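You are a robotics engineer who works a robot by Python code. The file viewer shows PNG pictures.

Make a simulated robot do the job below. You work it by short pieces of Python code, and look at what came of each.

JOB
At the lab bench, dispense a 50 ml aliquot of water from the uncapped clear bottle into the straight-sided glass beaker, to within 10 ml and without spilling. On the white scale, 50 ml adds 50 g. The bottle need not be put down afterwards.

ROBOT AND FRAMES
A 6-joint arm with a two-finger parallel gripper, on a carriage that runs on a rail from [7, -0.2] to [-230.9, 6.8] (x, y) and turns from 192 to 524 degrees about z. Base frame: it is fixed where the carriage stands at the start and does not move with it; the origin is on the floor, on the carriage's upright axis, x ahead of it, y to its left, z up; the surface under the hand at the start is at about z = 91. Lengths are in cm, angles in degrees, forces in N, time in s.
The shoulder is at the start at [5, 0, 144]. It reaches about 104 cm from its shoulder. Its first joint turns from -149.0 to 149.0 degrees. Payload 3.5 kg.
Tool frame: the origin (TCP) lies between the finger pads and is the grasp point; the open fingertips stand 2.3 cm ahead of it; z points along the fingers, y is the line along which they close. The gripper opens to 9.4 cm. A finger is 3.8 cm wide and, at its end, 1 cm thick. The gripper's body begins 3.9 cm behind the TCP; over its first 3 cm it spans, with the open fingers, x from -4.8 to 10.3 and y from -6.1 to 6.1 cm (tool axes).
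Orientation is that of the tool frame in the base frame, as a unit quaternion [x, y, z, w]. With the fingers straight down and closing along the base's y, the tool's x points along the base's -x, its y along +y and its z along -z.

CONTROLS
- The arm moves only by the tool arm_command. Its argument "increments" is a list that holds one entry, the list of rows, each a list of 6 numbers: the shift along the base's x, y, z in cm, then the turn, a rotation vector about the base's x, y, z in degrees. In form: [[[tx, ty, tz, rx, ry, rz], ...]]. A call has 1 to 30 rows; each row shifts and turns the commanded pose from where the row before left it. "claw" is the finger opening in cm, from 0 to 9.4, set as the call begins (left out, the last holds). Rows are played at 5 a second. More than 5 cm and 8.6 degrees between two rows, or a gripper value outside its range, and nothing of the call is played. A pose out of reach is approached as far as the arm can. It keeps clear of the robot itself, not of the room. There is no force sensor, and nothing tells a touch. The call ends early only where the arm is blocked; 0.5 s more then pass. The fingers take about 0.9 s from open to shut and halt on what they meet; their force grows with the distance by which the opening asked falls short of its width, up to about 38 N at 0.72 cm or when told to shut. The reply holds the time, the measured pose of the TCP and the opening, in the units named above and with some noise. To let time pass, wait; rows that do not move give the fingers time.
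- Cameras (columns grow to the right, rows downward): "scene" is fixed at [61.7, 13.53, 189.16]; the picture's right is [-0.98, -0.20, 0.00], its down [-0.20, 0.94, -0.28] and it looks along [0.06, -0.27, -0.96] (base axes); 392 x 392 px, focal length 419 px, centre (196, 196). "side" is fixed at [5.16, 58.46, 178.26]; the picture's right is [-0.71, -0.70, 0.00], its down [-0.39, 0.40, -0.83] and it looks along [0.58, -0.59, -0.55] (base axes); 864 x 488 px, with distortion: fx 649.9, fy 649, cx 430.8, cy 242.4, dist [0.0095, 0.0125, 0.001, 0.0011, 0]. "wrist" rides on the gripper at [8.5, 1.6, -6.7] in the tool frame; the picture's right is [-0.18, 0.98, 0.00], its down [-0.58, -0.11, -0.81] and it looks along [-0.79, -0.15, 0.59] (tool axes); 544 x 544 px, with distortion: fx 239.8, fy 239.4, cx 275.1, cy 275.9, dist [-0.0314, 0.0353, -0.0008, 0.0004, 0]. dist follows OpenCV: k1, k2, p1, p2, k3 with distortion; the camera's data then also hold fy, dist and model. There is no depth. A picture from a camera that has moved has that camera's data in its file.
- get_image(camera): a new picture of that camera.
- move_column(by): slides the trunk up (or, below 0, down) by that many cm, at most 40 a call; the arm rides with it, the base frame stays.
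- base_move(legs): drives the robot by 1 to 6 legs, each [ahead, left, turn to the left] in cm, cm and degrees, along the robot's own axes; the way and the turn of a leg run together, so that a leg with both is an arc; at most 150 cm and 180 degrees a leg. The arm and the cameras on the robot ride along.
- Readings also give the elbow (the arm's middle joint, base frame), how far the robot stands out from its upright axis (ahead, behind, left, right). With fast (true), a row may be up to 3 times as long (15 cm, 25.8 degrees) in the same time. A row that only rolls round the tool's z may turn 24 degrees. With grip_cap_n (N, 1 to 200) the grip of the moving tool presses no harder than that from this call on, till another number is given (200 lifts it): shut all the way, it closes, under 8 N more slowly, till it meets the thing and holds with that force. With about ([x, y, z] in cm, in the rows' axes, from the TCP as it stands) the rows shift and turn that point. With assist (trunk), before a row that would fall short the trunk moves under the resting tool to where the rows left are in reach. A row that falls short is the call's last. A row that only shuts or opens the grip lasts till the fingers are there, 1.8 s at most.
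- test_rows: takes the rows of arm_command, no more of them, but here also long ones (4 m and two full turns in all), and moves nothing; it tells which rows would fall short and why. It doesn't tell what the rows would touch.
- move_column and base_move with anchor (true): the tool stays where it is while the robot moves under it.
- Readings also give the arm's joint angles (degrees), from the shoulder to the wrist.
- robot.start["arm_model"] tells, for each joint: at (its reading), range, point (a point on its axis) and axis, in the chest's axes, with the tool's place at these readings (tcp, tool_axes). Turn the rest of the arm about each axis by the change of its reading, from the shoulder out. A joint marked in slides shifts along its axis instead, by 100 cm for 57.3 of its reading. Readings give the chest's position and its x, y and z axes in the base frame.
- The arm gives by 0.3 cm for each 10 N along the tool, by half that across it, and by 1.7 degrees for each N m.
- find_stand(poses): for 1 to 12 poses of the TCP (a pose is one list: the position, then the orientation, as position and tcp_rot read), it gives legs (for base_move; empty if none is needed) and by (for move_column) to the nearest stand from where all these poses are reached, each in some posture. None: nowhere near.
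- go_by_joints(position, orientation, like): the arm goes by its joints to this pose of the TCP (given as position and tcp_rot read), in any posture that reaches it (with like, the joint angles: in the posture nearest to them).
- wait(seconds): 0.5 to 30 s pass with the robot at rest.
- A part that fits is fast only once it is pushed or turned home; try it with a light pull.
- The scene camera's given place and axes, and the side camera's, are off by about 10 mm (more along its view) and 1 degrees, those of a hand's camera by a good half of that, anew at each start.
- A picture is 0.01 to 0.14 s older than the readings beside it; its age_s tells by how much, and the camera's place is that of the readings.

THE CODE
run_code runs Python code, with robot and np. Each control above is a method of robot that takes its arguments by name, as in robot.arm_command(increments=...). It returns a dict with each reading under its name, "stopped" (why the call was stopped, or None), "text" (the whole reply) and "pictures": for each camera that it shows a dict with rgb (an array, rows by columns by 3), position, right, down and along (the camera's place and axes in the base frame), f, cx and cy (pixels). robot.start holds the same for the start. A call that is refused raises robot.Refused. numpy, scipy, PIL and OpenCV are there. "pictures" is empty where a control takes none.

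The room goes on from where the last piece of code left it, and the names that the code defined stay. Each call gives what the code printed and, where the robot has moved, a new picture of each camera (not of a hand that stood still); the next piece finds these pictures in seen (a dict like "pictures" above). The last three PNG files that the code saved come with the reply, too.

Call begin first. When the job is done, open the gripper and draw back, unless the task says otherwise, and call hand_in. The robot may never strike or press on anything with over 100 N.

Request:
begin()

```text
The code runs in /workdir/runs/start0.
time: 0.0
position: [59.26, -20.26, 126.91]
tcp_rot: [0.0, 1.0, 0.0, 0.0]
gripper_width: 9.39
joint angles: [20.4, 0.0, 5.2, 5.1, 0.0, -90.0, -20.4]
elbow: [50.12, -17.01, 143.57]
trunk travel left (down, up): [-96.5, 0.5]
robot x, y, heading: [-0.3, 0.01, 0.2]
stands out: [64.1, 252.2, 23.2, 26.3]
chest position: [-0.02, -0.06, 143.96]
chest axes: [[1.0, 0.0, 0.0], [0.0, 1.0, 0.0], [0.0, 0.0, 1.0]]
at 0 s; pictures: scene, wrist, side
```

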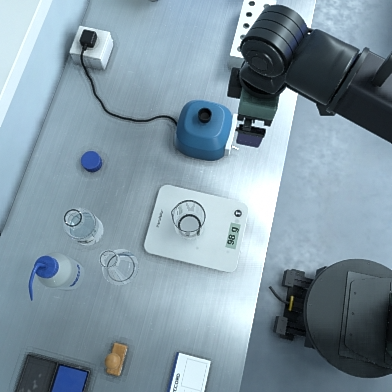

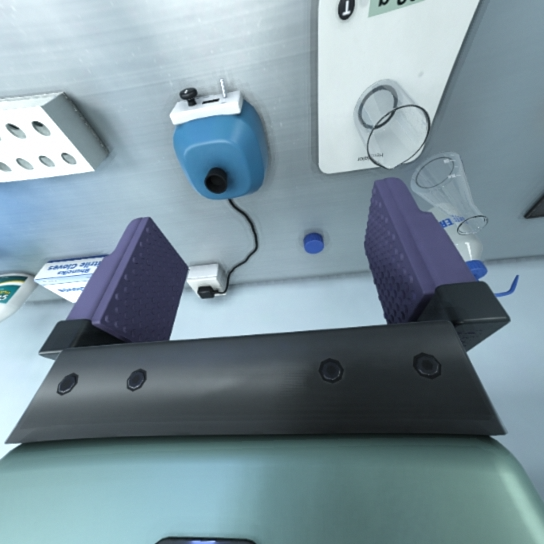

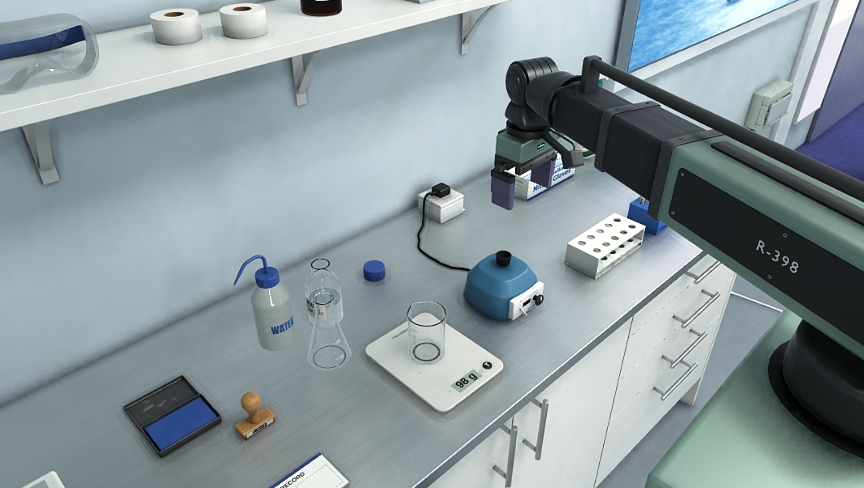

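```python
import cv2, json
from PIL import Image
s=robot.start
for k,v in s.items():
    if k!='pictures': print(k, v)
for c,p in s['pictures'].items():
    print(c,{k:v for k,v in p.items() if k!='rgb'})
def crop(img,x0,y0,x1,y1,sc,name):
    a=Image.fromarray(np.asarray(img).astype(np.uint8)).crop((x0,y0,x1,y1)).resize((int((x1-x0)*sc),int((y1-y0)*sc)),Image.BICUBIC)
    a.save(name)
P=s['pictures']
crop(P['scene']['rgb'],10,130,270,320,4,'a.png')
crop(P['side']['rgb'],220,230,540,430,3.5,'b.png')
crop(P['wrist']['rgb'],300,0,544,310,3.5,'c.png')
```

```text
stopped None
text time: 0.0
position: [59.26, -20.26, 126.91]
tcp_rot: [0.0, 1.0, 0.0, 0.0]
gripper_width: 9.39
joint angles: [20.4, 0.0, 5.2, 5.1, 0.0, -90.0, -20.4]
elbow: [50.12, -17.01, 143.57]
trunk travel left (down, up): [-96.5, 0.5]
robot x, y, heading: [-0.3, 0.01, 0.2]
stands out: [64.1, 252.2, 23.2, 26.3]
chest position: [-0.02, -0.06, 143.96]
chest axes: [[1.0, 0.0, 0.0], [0.0, 1.0, 0.0], [0.0, 0.0, 1.0]]
time 0.0
position [59.26, -20.26, 126.91]
tcp_rot [0.0, 1.0, 0.0, 0.0]
gripper_width 9.39
joint angles [20.4, 0.0, 5.2, 5.1, 0.0, -90.0, -20.4]
elbow [50.12, -17.01, 143.57]
trunk travel left (down, up) [-96.5, 0.5]
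robot x, y, heading [-0.3, 0.01, 0.2]
stands out [64.1, 252.2, 23.2, 26.3]
chest position [-0.02, -0.06, 143.96]
chest axes [[1.0, 0.0, 0.0], [0.0, 1.0, 0.0], [0.0, 0.0, 1.0]]
arm_model {'at': [20.44, 0.0, 5.21, 5.06, 0.0, -90.0, -20.45], 'range': [[-147.0, 147.0], [0.0, 0.0], [0.0, 14.0], [0.0, 14.0], [-164.0, 164.0], [-115.0, 115.0], [-172.0, 172.0]], 'point': [[5.0, 0.0, -11.0], [5.0, 0.0, 0.0], [39.76, -12.96, 0.0], [49.91, -16.74, 0.0], [49.91, -16.74, 0.0], [59.28, -20.23, 0.0], [59.28, -20.23, -6.5]], 'axis': [[0.0, 0.0, -1.0], [0.0, 0.0, 0.0], [0.937, -0.3493, 0.0], [0.937, -0.3493, 0.0], [0.937, -0.3493, 0.0], [-0.3493, -0.937, 0.0001], [-0.0001, -0.0001, -1.0]], 'slides': [False, False, True, True, False, False, False], 'tcp': [59.28, -20.24, -17.2], 'tool_axes': [[-1.0, 0.0, 0.0001], [0.0, 1.0, -0.0001], [-0.0001, -0.0001, -1.0]]}
scene {'position': array([ 61.7 ,  13.53, 189.16]), 'right': array([-0.9788, -0.2048,  0.    ]), 'down': array([-0.1966,  0.9399, -0.2792]), 'along': array([ 0.0572, -0.2732, -0.9602]), 'f': 418.7, 'cx': 196.0, 'cy': 196.0, 'age_s': 0.091}
wrist {'position': array([ 50.75, -18.61, 133.51]), 'right': array([1.847e-01, 9.828e-01, 7.000e-04]), 'down': array([ 0.5814, -0.1098,  0.8062]), 'along': array([ 0.7924, -0.1484, -0.5917]), 'f': 239.8, 'cx': 275.1, 'cy': 275.9, 'fy': 239.4, 'dist': array([-0.0314,  0.0353, -0.0008,  0.0004,  0.    ]), 'model': 'radial', 'age_s': 0.087}
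side {'position': array([  5.16,  58.46, 178.26]), 'right': array([-0.7146, -0.6995,  0.    ]), 'down': array([-0.3877,  0.3961, -0.8324]), 'along': array([ 0.5822, -0.5948, -0.5542]), 'f': 649.9, 'cx': 430.8, 'cy': 242.4, 'fy': 649.0, 'dist': array([0.0095, 0.0125, 0.001 , 0.0011, 0.    ]), 'model': 'radial', 'age_s': 0.11}
at 0 s; pictures: a.png, b.png, c.png
```

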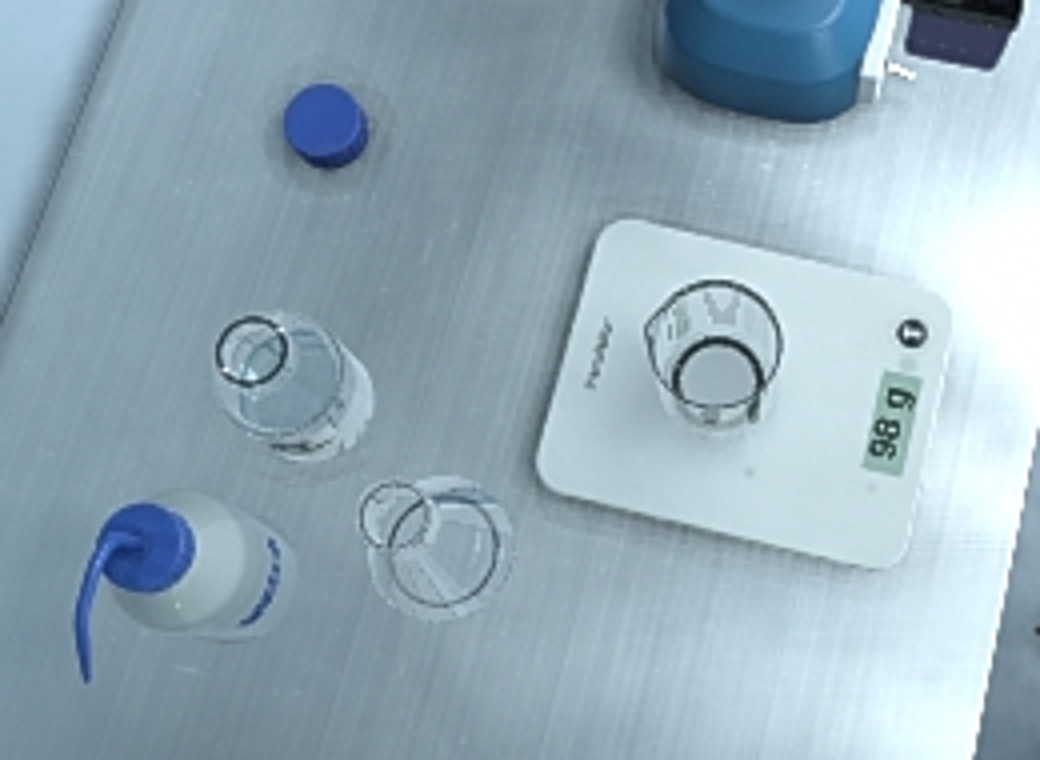

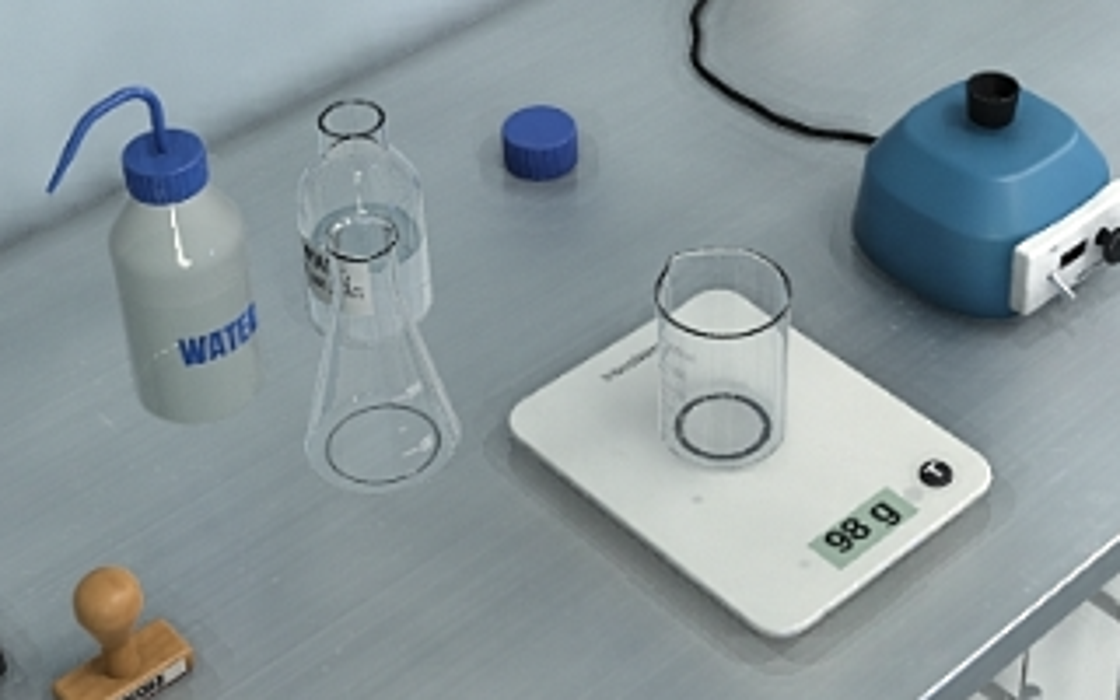

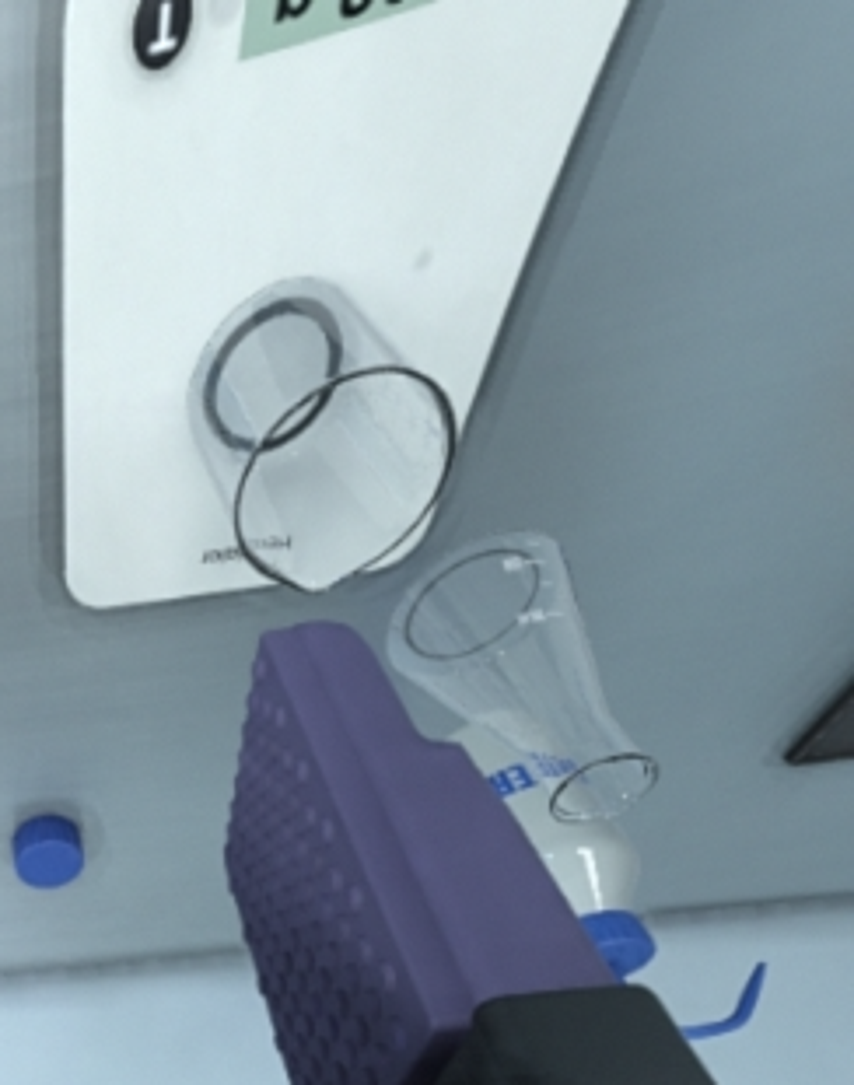

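```python
from scipy.spatial.transform import Rotation as R
def KD(p):
    K=np.array([[p['f'],0,p['cx']],[0,p.get('fy',p['f']),p['cy']],[0,0,1.]])
    return K,np.array(p.get('dist',np.zeros(5)),float)
def ray(p,u,v):
    K,D=KD(p)
    x,y=cv2.undistortPoints(np.array([[[u,v]]],float),K,D)[0,0]
    d=x*np.array(p['right'])+y*np.array(p['down'])+np.array(p['along'])
    return np.array(p['position'],float),d/np.linalg.norm(d)
def proj(p,X):
    K,D=KD(p)
    X=np.atleast_2d(X)-np.array(p['position'])
    M=np.array([p['right'],p['down'],p['along']])
    return cv2.projectPoints((X@M.T).astype(float),np.zeros(3),np.zeros(3),K,D)[0][:,0]
def tri(obs):
    A=np.zeros((3,3));b=np.zeros(3);rs=[]
    for p,u,v in obs:
        o,d=ray(p,u,v);M=np.eye(3)-np.outer(d,d);A+=M;b+=M@o;rs.append((o,M))
    X=np.linalg.solve(A,b)
    return X.round(2),[round(float(np.linalg.norm(M@(X-o))),2) for o,M in rs]
def onz(p,u,v,z):
    o,d=ray(p,u,v);return (o+d*(z-o[2])/d[2]).round(2)
sc=lambda x,y:(P['scene'],10+x/4,130+y/4)
sd=lambda x,y:(P['side'],220+x/3.5,230+y/3.5)
wr=lambda x,y:(P['wrist'],300+x/3.5,y/3.5)
print('bottle mouth',tri([sc(251,350),sd(351,118)]))
print('beaker rim',tri([sc(716,344),sd(724,292)]),tri([sc(716,344),sd(724,292),wr(345,476)]))
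print('beaker bottom',tri([sc(718,381),sd(722,426)]),tri([sc(718,381),sd(722,426),wr(273,374)]))
print('flask rim',tri([sc(395,515),sd(363,239)]),tri([sc(395,515),sd(363,239),wr(604,788)]))
print('flask bot',tri([sc(444,550),sd(383,443)]),tri([sc(444,550),sd(383,443),wr(472,604)]))
print('cap',tri([sc(323,121),sd(540,129)]),tri([sc(323,121),sd(540,129),wr(47,862)]))
print('wash cap',tri([sc(143,545),sd(163,152)]))
print('wash tip',tri([sc(87,681),sd(50,191)]),tri([sc(87,681),sd(50,191),wr(763,965)]))
print('T',tri([sc(911,333),sd(935,472)]),tri([sc(911,333),sd(935,472),wr(162,22)]))
print('vortex top',tri([(P['scene'],205,114),sd(993,88)]),tri([(P['scene'],205,114),sd(993,88),(P['wrist'],216,183)]))
print('water',tri([sc(290,375),sd(363,232)]))
```

```text
bottle mouth (array([9.0930e+01, 5.0000e-02, 1.0562e+02]), [0.8, 0.8])
beaker rim (array([ 67.82,  -5.63, 103.5 ]), [0.77, 0.77]) (array([ 67.64,  -5.98, 102.6 ]), [0.53, 1.23, 0.91])
beaker bottom (array([67.89, -5.6 , 94.23]), [0.84, 0.84]) (array([67.71, -6.04, 93.23]), [0.51, 1.34, 0.97])
flask rim (array([ 81.31,   6.7 , 106.31]), [0.73, 0.73]) (array([ 81.32,   6.61, 105.78]), [0.64, 0.91, 0.46])
flask bot (array([81.28,  6.87, 92.44]), [0.8, 0.8]) (array([81.33,  6.63, 91.46]), [0.58, 1.17, 0.73])
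cap (array([ 94.45, -16.22,  94.8 ]), [0.84, 0.84]) (array([ 95.09, -17.04,  93.32]), [0.71, 1.21, 0.56])
wash cap (array([ 92.43,  10.78, 108.11]), [0.8, 0.8])
wash tip (array([ 92.69,  17.27, 108.95]), [0.67, 0.67]) (array([ 92.76,  17.26, 108.54]), [0.6, 0.79, 0.35])
T (array([ 57.47, -10.66,  94.52]), [0.78, 0.78]) (array([ 57.17, -11.21,  93.71]), [0.37, 1.32, 1.0])
vortex top (array([ 69.23, -29.11, 104.  ]), [0.87, 0.87]) (array([ 69.23, -30.08, 102.87]), [0.55, 1.39, 0.9])
water (array([91.34, -0.32, 97.24]), [0.94, 0.94])
at 0 s; pictures: none, as the robot has not moved
```

```python
crop(P['side']['rgb'],470,40,710,240,5,'a.png')
crop(P['scene']['rgb'],210,0,392,170,6,'b.png')
S=P['side']
# wall line on bench
for uv in [(0,405),(230,285),(400,210)]:
    print('wall',onz(S,*uv,91.8))
for uv in [(0,272),(35,140),(70,55)]:
    print('wall sc',onz(P['scene'],*uv,91.8))
for uv in [(252,392),(280,230),(310,30)]:
    print('edge sc',onz(P['scene'],*uv,91.8))
def onx(p,u,v,x):
    o,d=ray(p,u,v);return (o+d*(x-o[0])/d[0]).round(2)
for uv in [(47,183),(300,104),(466,53),(296,60),(35,125)]:
    print('bracket',onx(S,*uv,108))
for x in (85,88,91,94):
    print('shelf edge',x,onx(S,0,130,x),onx(S,300,55,x))
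```

```text
wall [113.87  54.42  91.8 ]
wall [115.6    8.36  91.8 ]
wall [112.33 -39.6   91.8 ]
wall sc [107.9   12.88  91.8 ]
wall sc [110.22 -20.25  91.8 ]
wall sc [108.68 -45.83  91.8 ]
edge sc [46.91 25.97 91.8 ]
edge sc [ 46.33 -10.04  91.8 ]
edge sc [ 46.65 -66.88  91.8 ]
bracket [108.    36.76 130.93]
bracket [108.   -10.01 130.37]
bracket [108.   -58.7  129.51]
bracket [108.   -10.27 139.03]
bracket [108.    35.57 140.01]
shelf edge 85 [ 85.    44.09 149.02] [ 85.     4.31 148.36]
shelf edge 88 [ 88.    43.56 147.92] [ 88.     2.28 147.24]
shelf edge 91 [ 91.    43.02 146.82] [ 91.     0.24 146.11]
shelf edge 94 [ 94.    42.48 145.73] [ 94.    -1.79 144.99]
at 0 s; pictures: a.png, b.png
```

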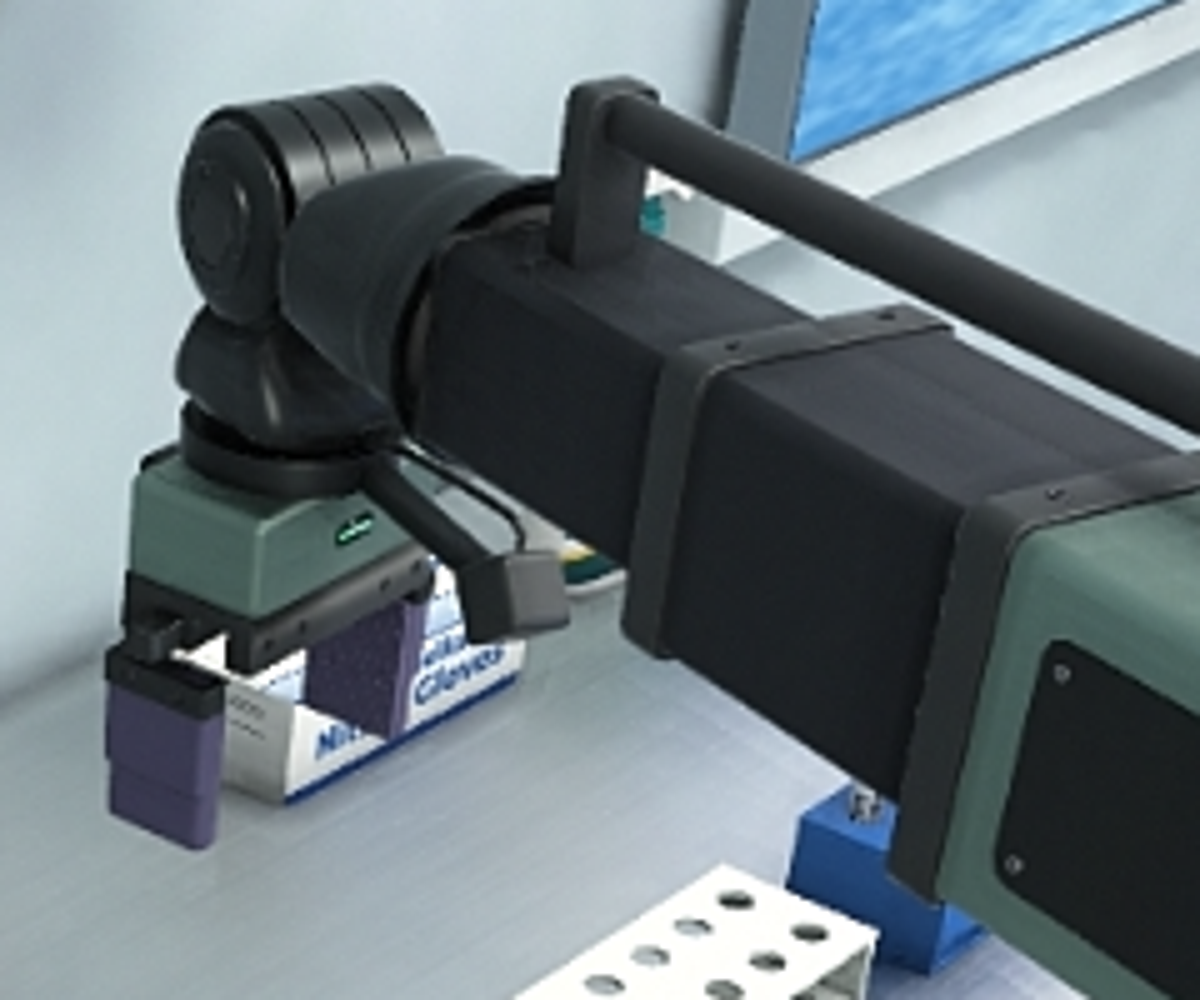

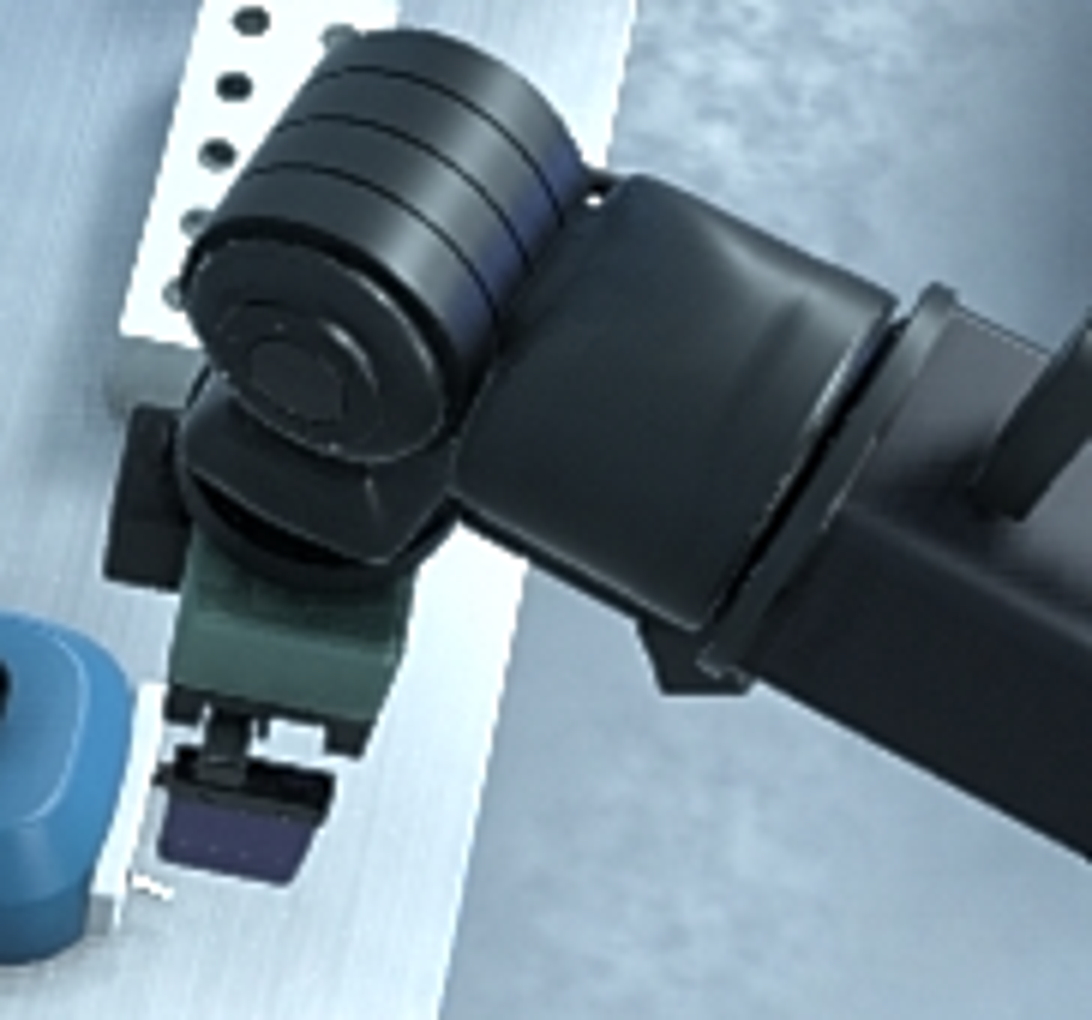

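```python
import pickle
cur=dict(robot.start)
def upd(r):
    global cur
    if 'position' in r: cur={**cur,**{k:v for k,v in r.items()}}
    return r
cmd_p=np.array(cur['position'],float); cmd_R=R.from_quat(cur['tcp_rot'])
def mkrows(p0,R0,p1,R1,sp=2.0,sr=5.0,ease=True):
    dp=np.array(p1,float)-p0; rv=(R1*R0.inv()).as_rotvec(degrees=True)
    n=max(np.linalg.norm(dp)/sp,np.linalg.norm(rv)/sr)
    n=int(np.ceil(n*(1.5 if ease else 1))); n=max(n,1)
    t=np.linspace(0,1,n+1); s=3*t**2-2*t**3 if ease else t
    return [list(map(float,np.r_[dp*d,rv*d])) for d in np.diff(s)]
def show(r=None):
    r=r or cur
    print('t',r['time'],'p',r['position'],'q',r['tcp_rot'],'w',r['gripper_width'],'j',r['joint angles'],'chest',r['chest position'],'stop',r.get('stopped'))
def play(rows,**kw):
    for i in range(0,len(rows),30):
        r=upd(robot.arm_command(increments=[rows[i:i+30]],**kw))
        if r['stopped']: print('STOPPED',r['text']); break
    return r
def go(p1,R1=None,sp=2.0,sr=5.0,**kw):
    p0=np.array(cur['position'],float);R0=R.from_quat(cur['tcp_rot'])
    R1=R0 if R1 is None else R1
    r=play(mkrows(p0,R0,p1,R1,sp,sr),**kw); show(r); return r
def test(p1,R1,p0=None,R0=None):
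    p0=np.array(cur['position'],float) if p0 is None else np.array(p0,float);R0=R.from_quat(cur['tcp_rot']) if R0 is None else R0
    rows=mkrows(p0,R0,p1,R1,4,8,False)
    print(robot.test_rows(increments=[rows])['text'])
def ori(head,pitch):
    # tool z at heading/pitch(down), camera side on top / forward
    h,t=np.radians([head,pitch]); f=np.array([np.cos(h),np.sin(h),0]);u=np.array([0,0,1.])
    z=f*np.cos(t)-u*np.sin(t); x=f*np.sin(t)+u*np.cos(t)
    return R.from_matrix(np.c_[x,np.cross(z,x),z])
V={}
def snap(name,cams=('wrist','side','scene')):
    V[name]={'p':np.array(cur['position']),'q':np.array(cur['tcp_rot']),'j':cur['joint angles'],'chest':cur['chest position']}
    for c in cams:
        r=robot.get_image(camera=c); V[name][c]=r['pictures'][c]
    return V[name]
V['0']={'p':np.array(robot.start['position']),'q':np.array(robot.start['tcp_rot']),**P}
D=R.from_quat([0,1,0,0])
print(ori(180,90).as_quat())
test([62,-4,122],D)
test([76,-4,120],D)
test([80,-14,120],ori(90,90))
```

```text
[ 6.12323400e-17  1.00000000e+00  1.87469973e-33 -3.06161700e-17]
would fall short: row 1, 2, 3, 4, 5 (row 1: the arm can't take that pose from this posture; short by 3.0 cm and 0.0 degrees; the last pose is in reach with the trunk moved by -5.0 cm; with assist the robot looks for a place from which the rows are in reach)
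would fall short: row 1, 2, 3, 4, 5, 6, 7 (row 1: the arm can't take that pose from this posture; short by 3.1 cm and 0.0 degrees; no clear posture reaches the last pose from here; with assist the robot looks for a place from which the rows are in reach)
would fall short: row 1, 2, 3, 4, 5, 6, 7, 8, 9, 10, 11, 12 (row 1: the arm can't take that pose from this posture; short by 1.5 cm and 6.0 degrees; no clear posture reaches the last pose from here; with assist the robot looks for a place from which the rows are in reach)
at 0 s; pictures: scene, wrist, side
```

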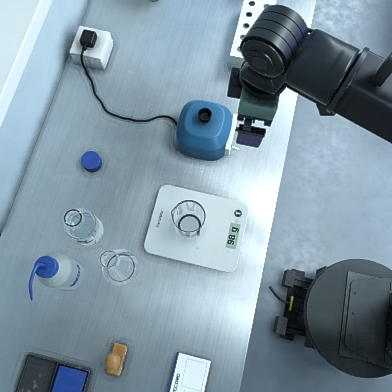

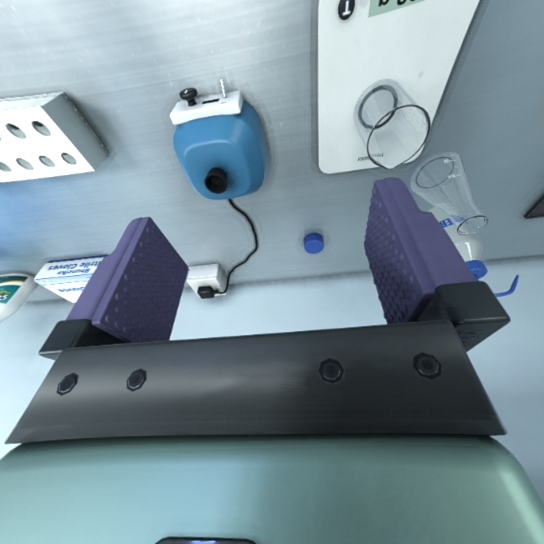

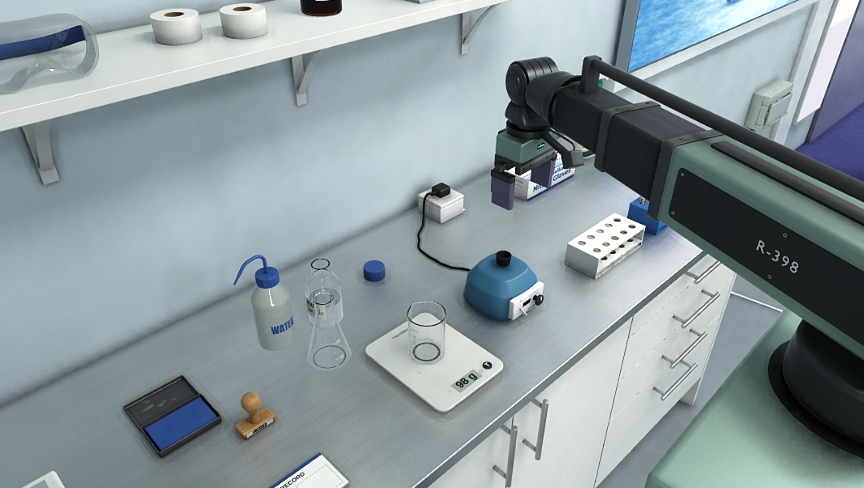

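```python
for rows in ([[0,3,0,0,0,0]]*4,[[0,0,-0.2,0,0,0]]*20,[[0,0,-1,0,0,0]]*6,[[3,0,0,0,0,0]]*5,[[0,0,0,0,-3,0]]*15,[[0,0,0,0,0,8]]*20,[[0,0,0,0,0,-8]]*25):
    r=robot.test_rows(increments=[rows]);print(rows[0],r['text'])
print(r.keys())
print(robot.find_stand(poses=[[91,-0.7,99.5]+list(ori(90,30).as_quat())])['text'])
```

```text
[0, 3, 0, 0, 0, 0] every row is in reach
[0, 0, -0.2, 0, 0, 0] would fall short: row 2, 4, 6, 8, 10, 12, 14, 16, 18, 20 (row 2: the arm can't take that pose from this posture; short by 0.4 cm and 0.0 degrees; no clear posture reaches the last pose from here; with assist the robot looks for a place from which the rows are in reach)
[0, 0, -1, 0, 0, 0] would fall short: row 1, 2, 3, 4, 5, 6 (row 1: the arm can't take that pose from this posture; short by 1.0 cm and 0.0 degrees; no clear posture reaches the last pose from here; with assist the robot looks for a place from which the rows are in reach)
[3, 0, 0, 0, 0, 0] every row is in reach
[0, 0, 0, 0, -3, 0] would fall short: row 4, 6, 8 (row 4: the arm can't take that pose from this posture; short by 0.2 cm and 3.0 degrees; the last pose is in reach with the trunk moved by -5.0 cm; with assist the robot looks for a place from which the rows are in reach)
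[0, 0, 0, 0, 0, 8] would fall short: row 20 (row 20: joint 6 at its end (1 is at the shoulder); short by 0.1 cm and 8.0 degrees; no clear posture reaches the last pose from here; with assist the robot looks for a place from which the rows are in reach)
[0, 0, 0, 0, 0, -8] would fall short: row 25 (row 25: joint 6 at its end (1 is at the shoulder); short by 0.1 cm and 7.0 degrees; no clear posture reaches the last pose from here; with assist the robot looks for a place from which the rows are in reach)
dict_keys(['stopped', 'text', 'would fall short', 'pictures'])
legs: None
by: None
at 0 s; pictures: scene, wrist, side
```

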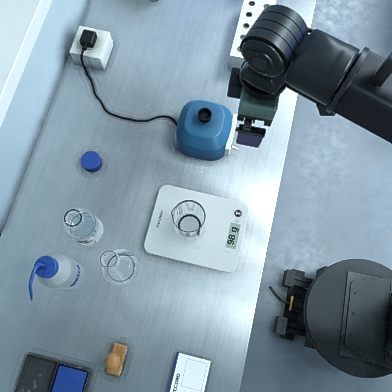

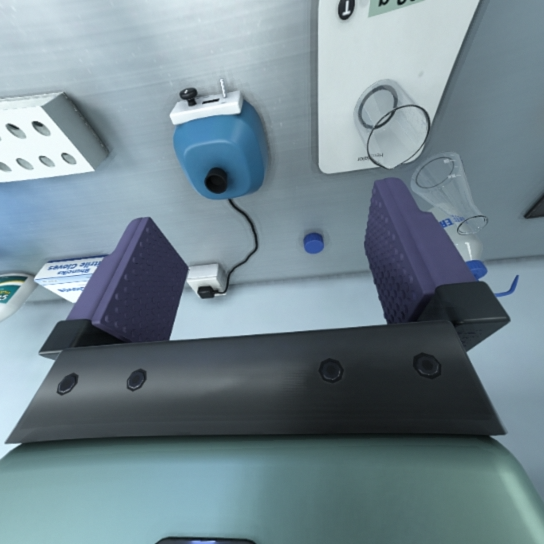

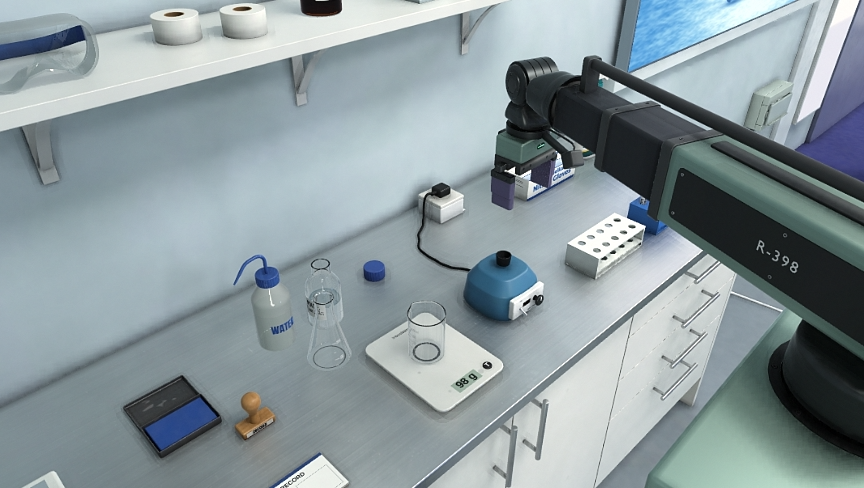

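```python
L=17.1
def col(by):
    r=upd(robot.move_column(by=float(by))); show(r); return r
def Wc(): return np.array(cur['position'])-L*R.from_quat(cur['tcp_rot']).apply([0,0,1])
def rows_from(poses):
    return [list(map(float,np.r_[b[0]-a[0],(b[1]*a[1].inv()).as_rotvec(degrees=True)])) for a,b in zip(poses[:-1],poses[1:])]
def wposes(xy,R1,sp=2.0,sr=4.0,W0=None,R0=None):
    W0=Wc() if W0 is None else np.array(W0,float); R0=R.from_quat(cur['tcp_rot']) if R0 is None else R0
    W1=np.r_[xy[0],xy[1],W0[2]]; rv=(R1*R0.inv()).as_rotvec()
    n=max(2,int(np.ceil(1.5*max(np.linalg.norm(W1-W0)/sp,np.degrees(np.linalg.norm(rv))/sr))))
    t=np.linspace(0,1,n+1); s=3*t**2-2*t**3; out=[]
    for a in s:
        Ra=R.from_rotvec(rv*a)*R0; out.append((W0+(W1-W0)*a+L*Ra.apply([0,0,1]),Ra))
    return out
def gow(xy,R1=None,sp=2.0,sr=4.0,**kw):
    R1=R.from_quat(cur['tcp_rot']) if R1 is None else R1
    r=play(rows_from(wposes(xy,R1,sp,sr)),**kw); show(r); return r
gow([62,-4],D); col(-5); upd(robot.wait(seconds=0.5)); snap('1')
gow([78,-2],D); upd(robot.wait(seconds=0.5)); snap('2')
gow([76,-10],ori(215,90)); upd(robot.wait(seconds=0.5)); snap('3')
for n in '12': Image.fromarray(V[n]['wrist']['rgb']).resize((1088,1088),Image.BICUBIC).save(f'v{n}.png')
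Image.fromarray(V['3']['wrist']['rgb']).resize((1088,1088),Image.BICUBIC).save('v3.png')
```

```text
t 3.1 p [62.13, -3.91, 126.79] q [0.0, 1.0, 0.0, 0.0] w 9.39 j [4.0, 0.0, 5.0, 4.9, 0.0, -90.0, -4.0] chest [-0.02, -0.06, 143.96] stop None
t 4.3 p [62.01, -3.97, 121.8] q [0.0, 1.0, 0.0, 0.0] w 9.39 j [4.0, 0.0, 5.0, 4.9, 0.0, -90.0, -4.0] chest [0.01, -0.02, 139.02] stop None
t 7.8 p [77.99, -2.02, 121.89] q [0.0, 1.0, 0.0, 0.0] w 9.39 j [1.6, 0.0, 9.6, 9.4, 0.0, -90.0, -1.6] chest [0.01, -0.02, 139.02] stop None
t 11.3 p [76.16, -10.04, 121.86] q [-0.301, 0.954, 0.001, 0.002] w 9.39 j [8.0, 0.0, 9.2, 9.0, 0.1, -89.9, -43.0] chest [0.03, -0.02, 139.02] stop None
at 12 s; pictures: scene, wrist, side, v1.png, v2.png, v3.png
```

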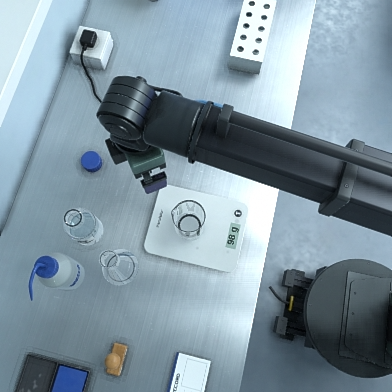

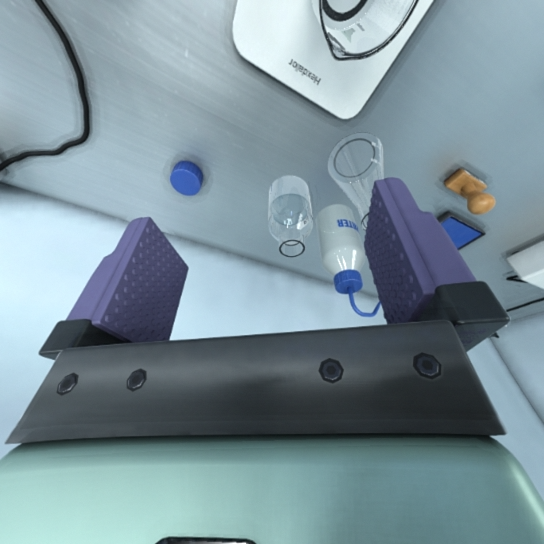

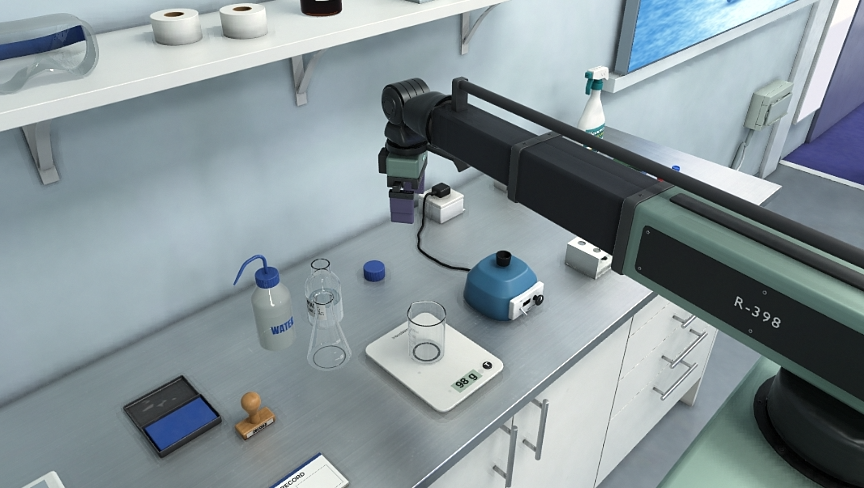

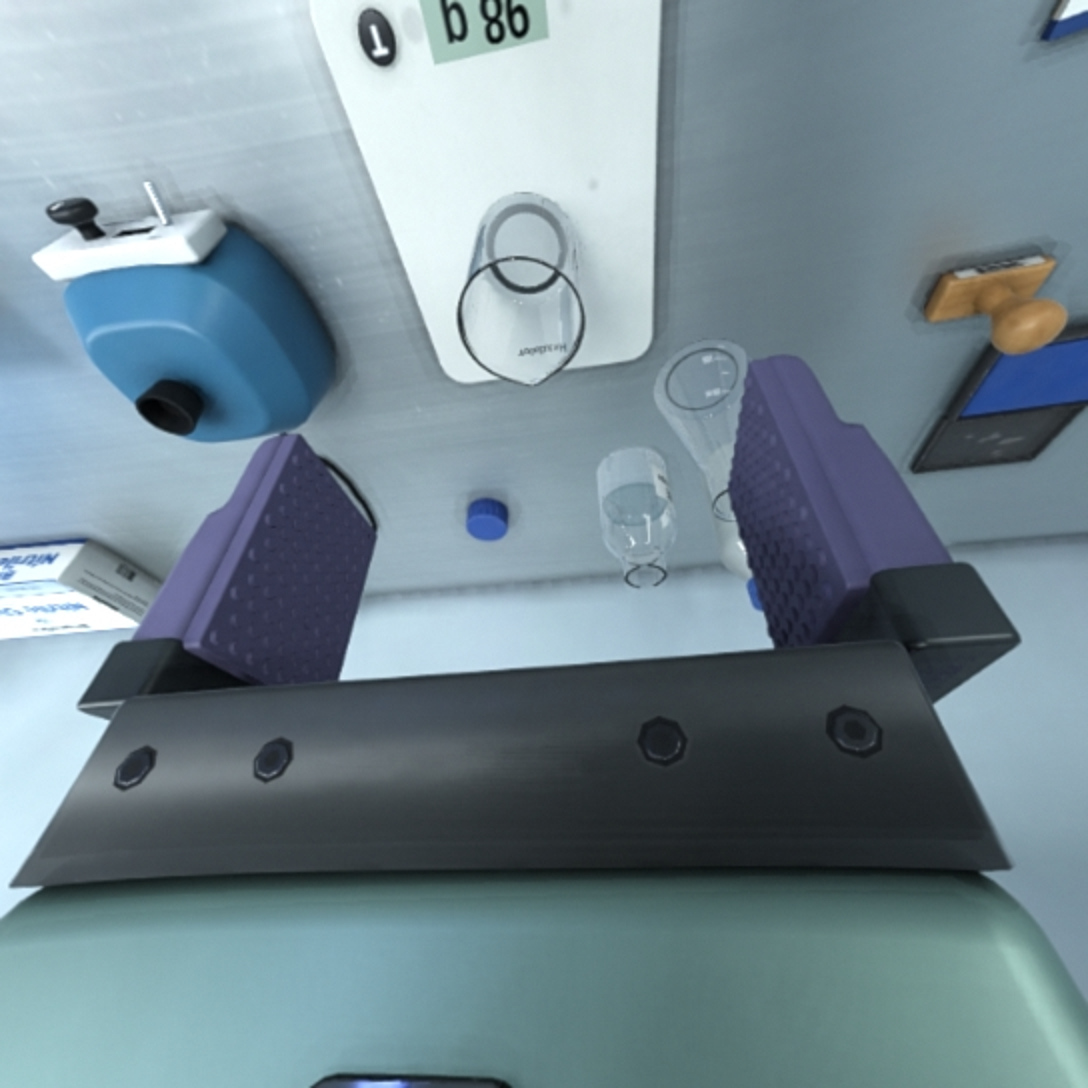

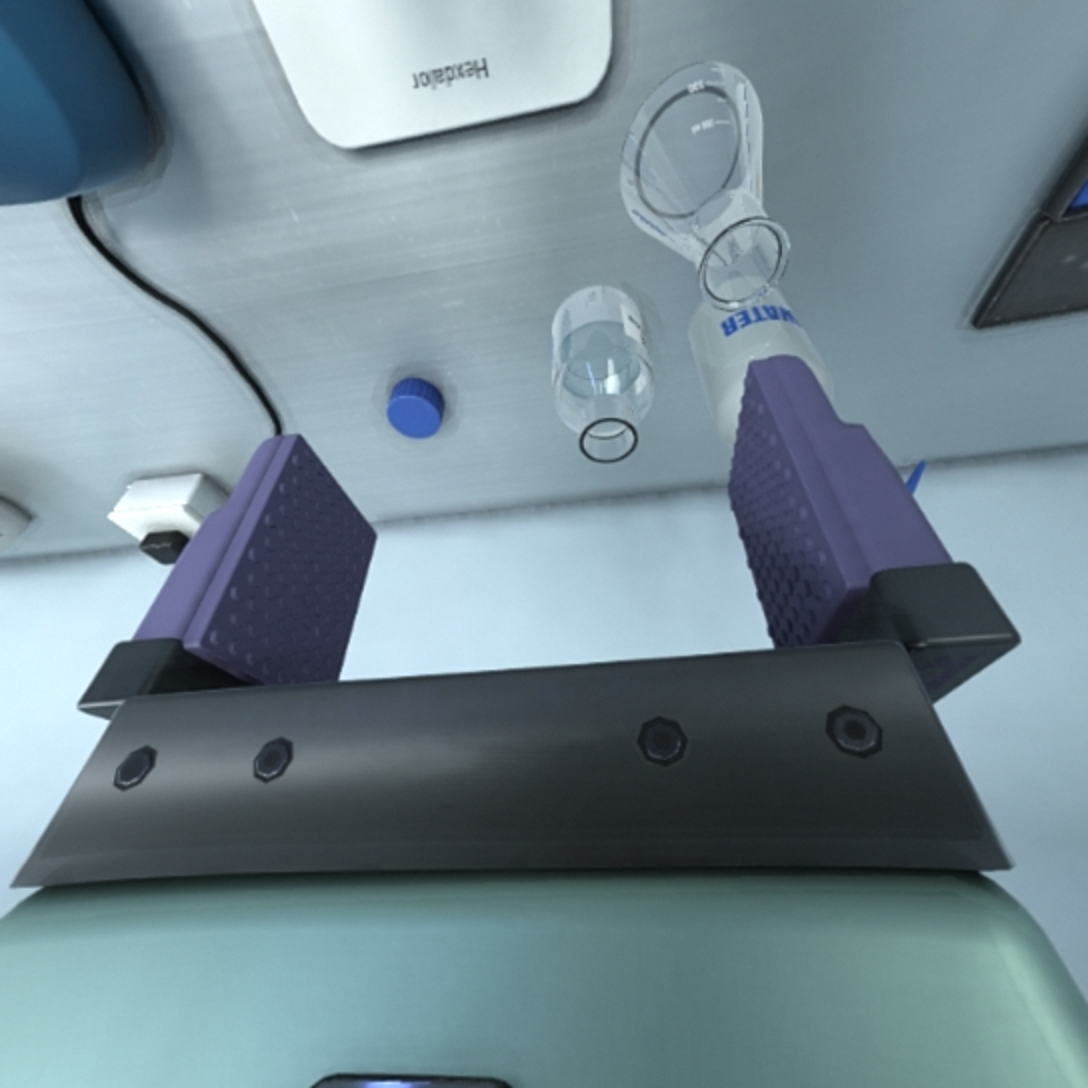

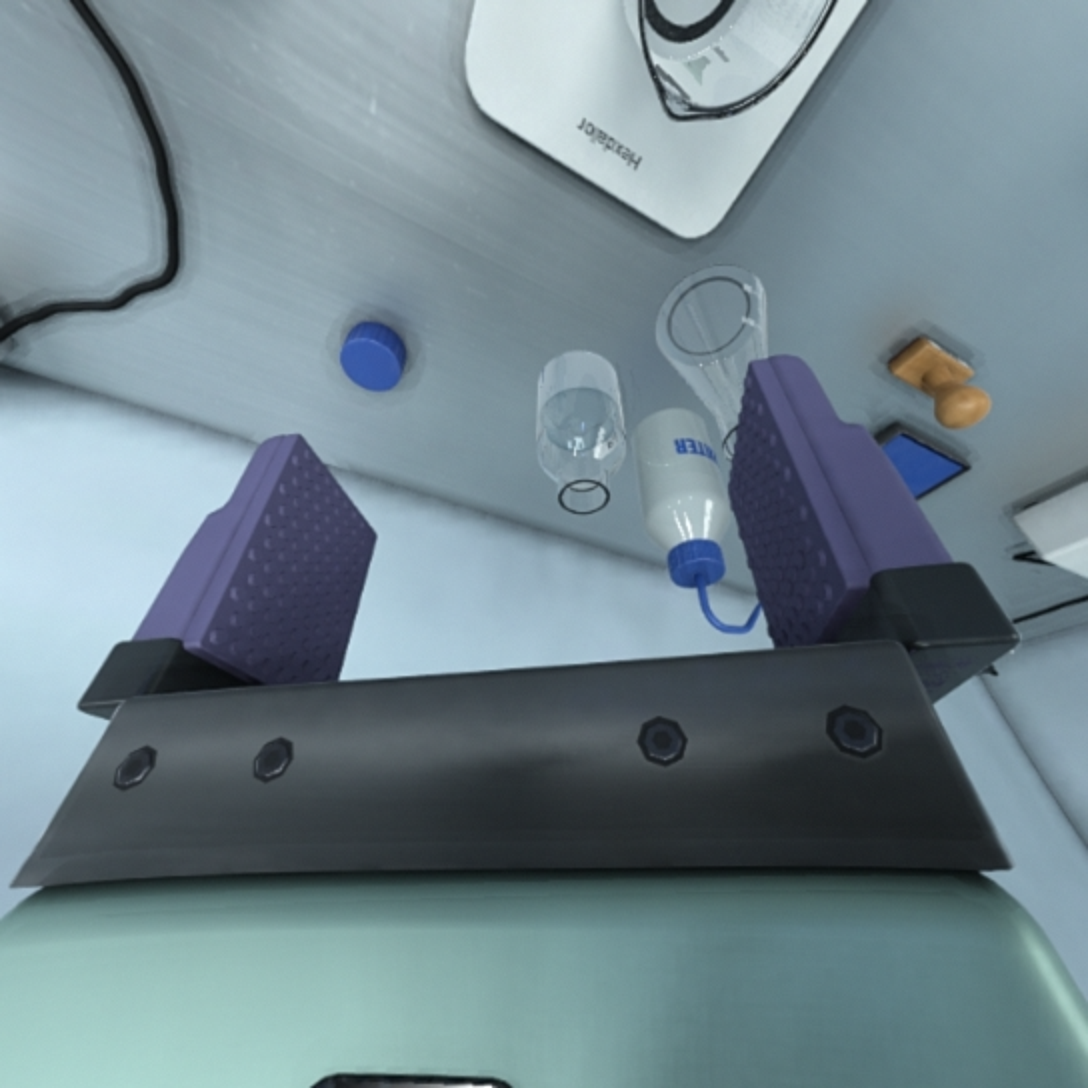

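```python
gow([70,4],ori(135,90)); upd(robot.wait(seconds=0.5)); snap('4')
gow([74,4],ori(80,90)); upd(robot.wait(seconds=0.5)); snap('5')
gow([74,-14],ori(60,90)); col(-6)
gow([76,-16],ori(60,45)); upd(robot.wait(seconds=0.5)); snap('6')
for n in '456': Image.fromarray(V[n]['wrist']['rgb']).resize((1088,1088),Image.BICUBIC).save(f'v{n}.png')
```

```text
t 18.0 p [69.92, 4.14, 121.82] q [0.38, 0.925, 0.001, -0.001] w 9.39 j [-3.5, 0.0, 7.3, 7.1, 0.1, -90.1, 48.3] chest [0.01, -0.01, 139.02] stop None
t 23.0 p [74.02, 3.99, 121.75] q [0.767, 0.642, 0.0, 0.002] w 9.39 j [-3.3, 0.0, 8.4, 8.3, -0.1, -89.9, 103.5] chest [0.02, -0.02, 139.02] stop None
t 26.7 p [73.94, -13.96, 121.81] q [0.866, 0.5, 0.0, -0.004] w 9.39 j [11.6, 0.0, 8.8, 8.7, 0.3, -90.3, 108.4] chest [0.02, -0.02, 139.02] stop None
t 28.0 p [74.07, -14.08, 115.88] q [0.866, 0.501, 0.0, -0.004] w 9.39 j [11.6, 0.0, 8.8, 8.7, 0.3, -90.3, 108.3] chest [0.02, -0.01, 133.03] stop None
t 31.7 p [81.91, -5.45, 120.83] q [0.801, 0.461, 0.33, -0.192] w 9.39 j [12.8, 0.0, 9.4, 9.3, 43.6, -77.9, 102.6] chest [0.02, -0.01, 133.02] stop None
at 32 s; pictures: scene, wrist, side, v4.png, v5.png, v6.png
```

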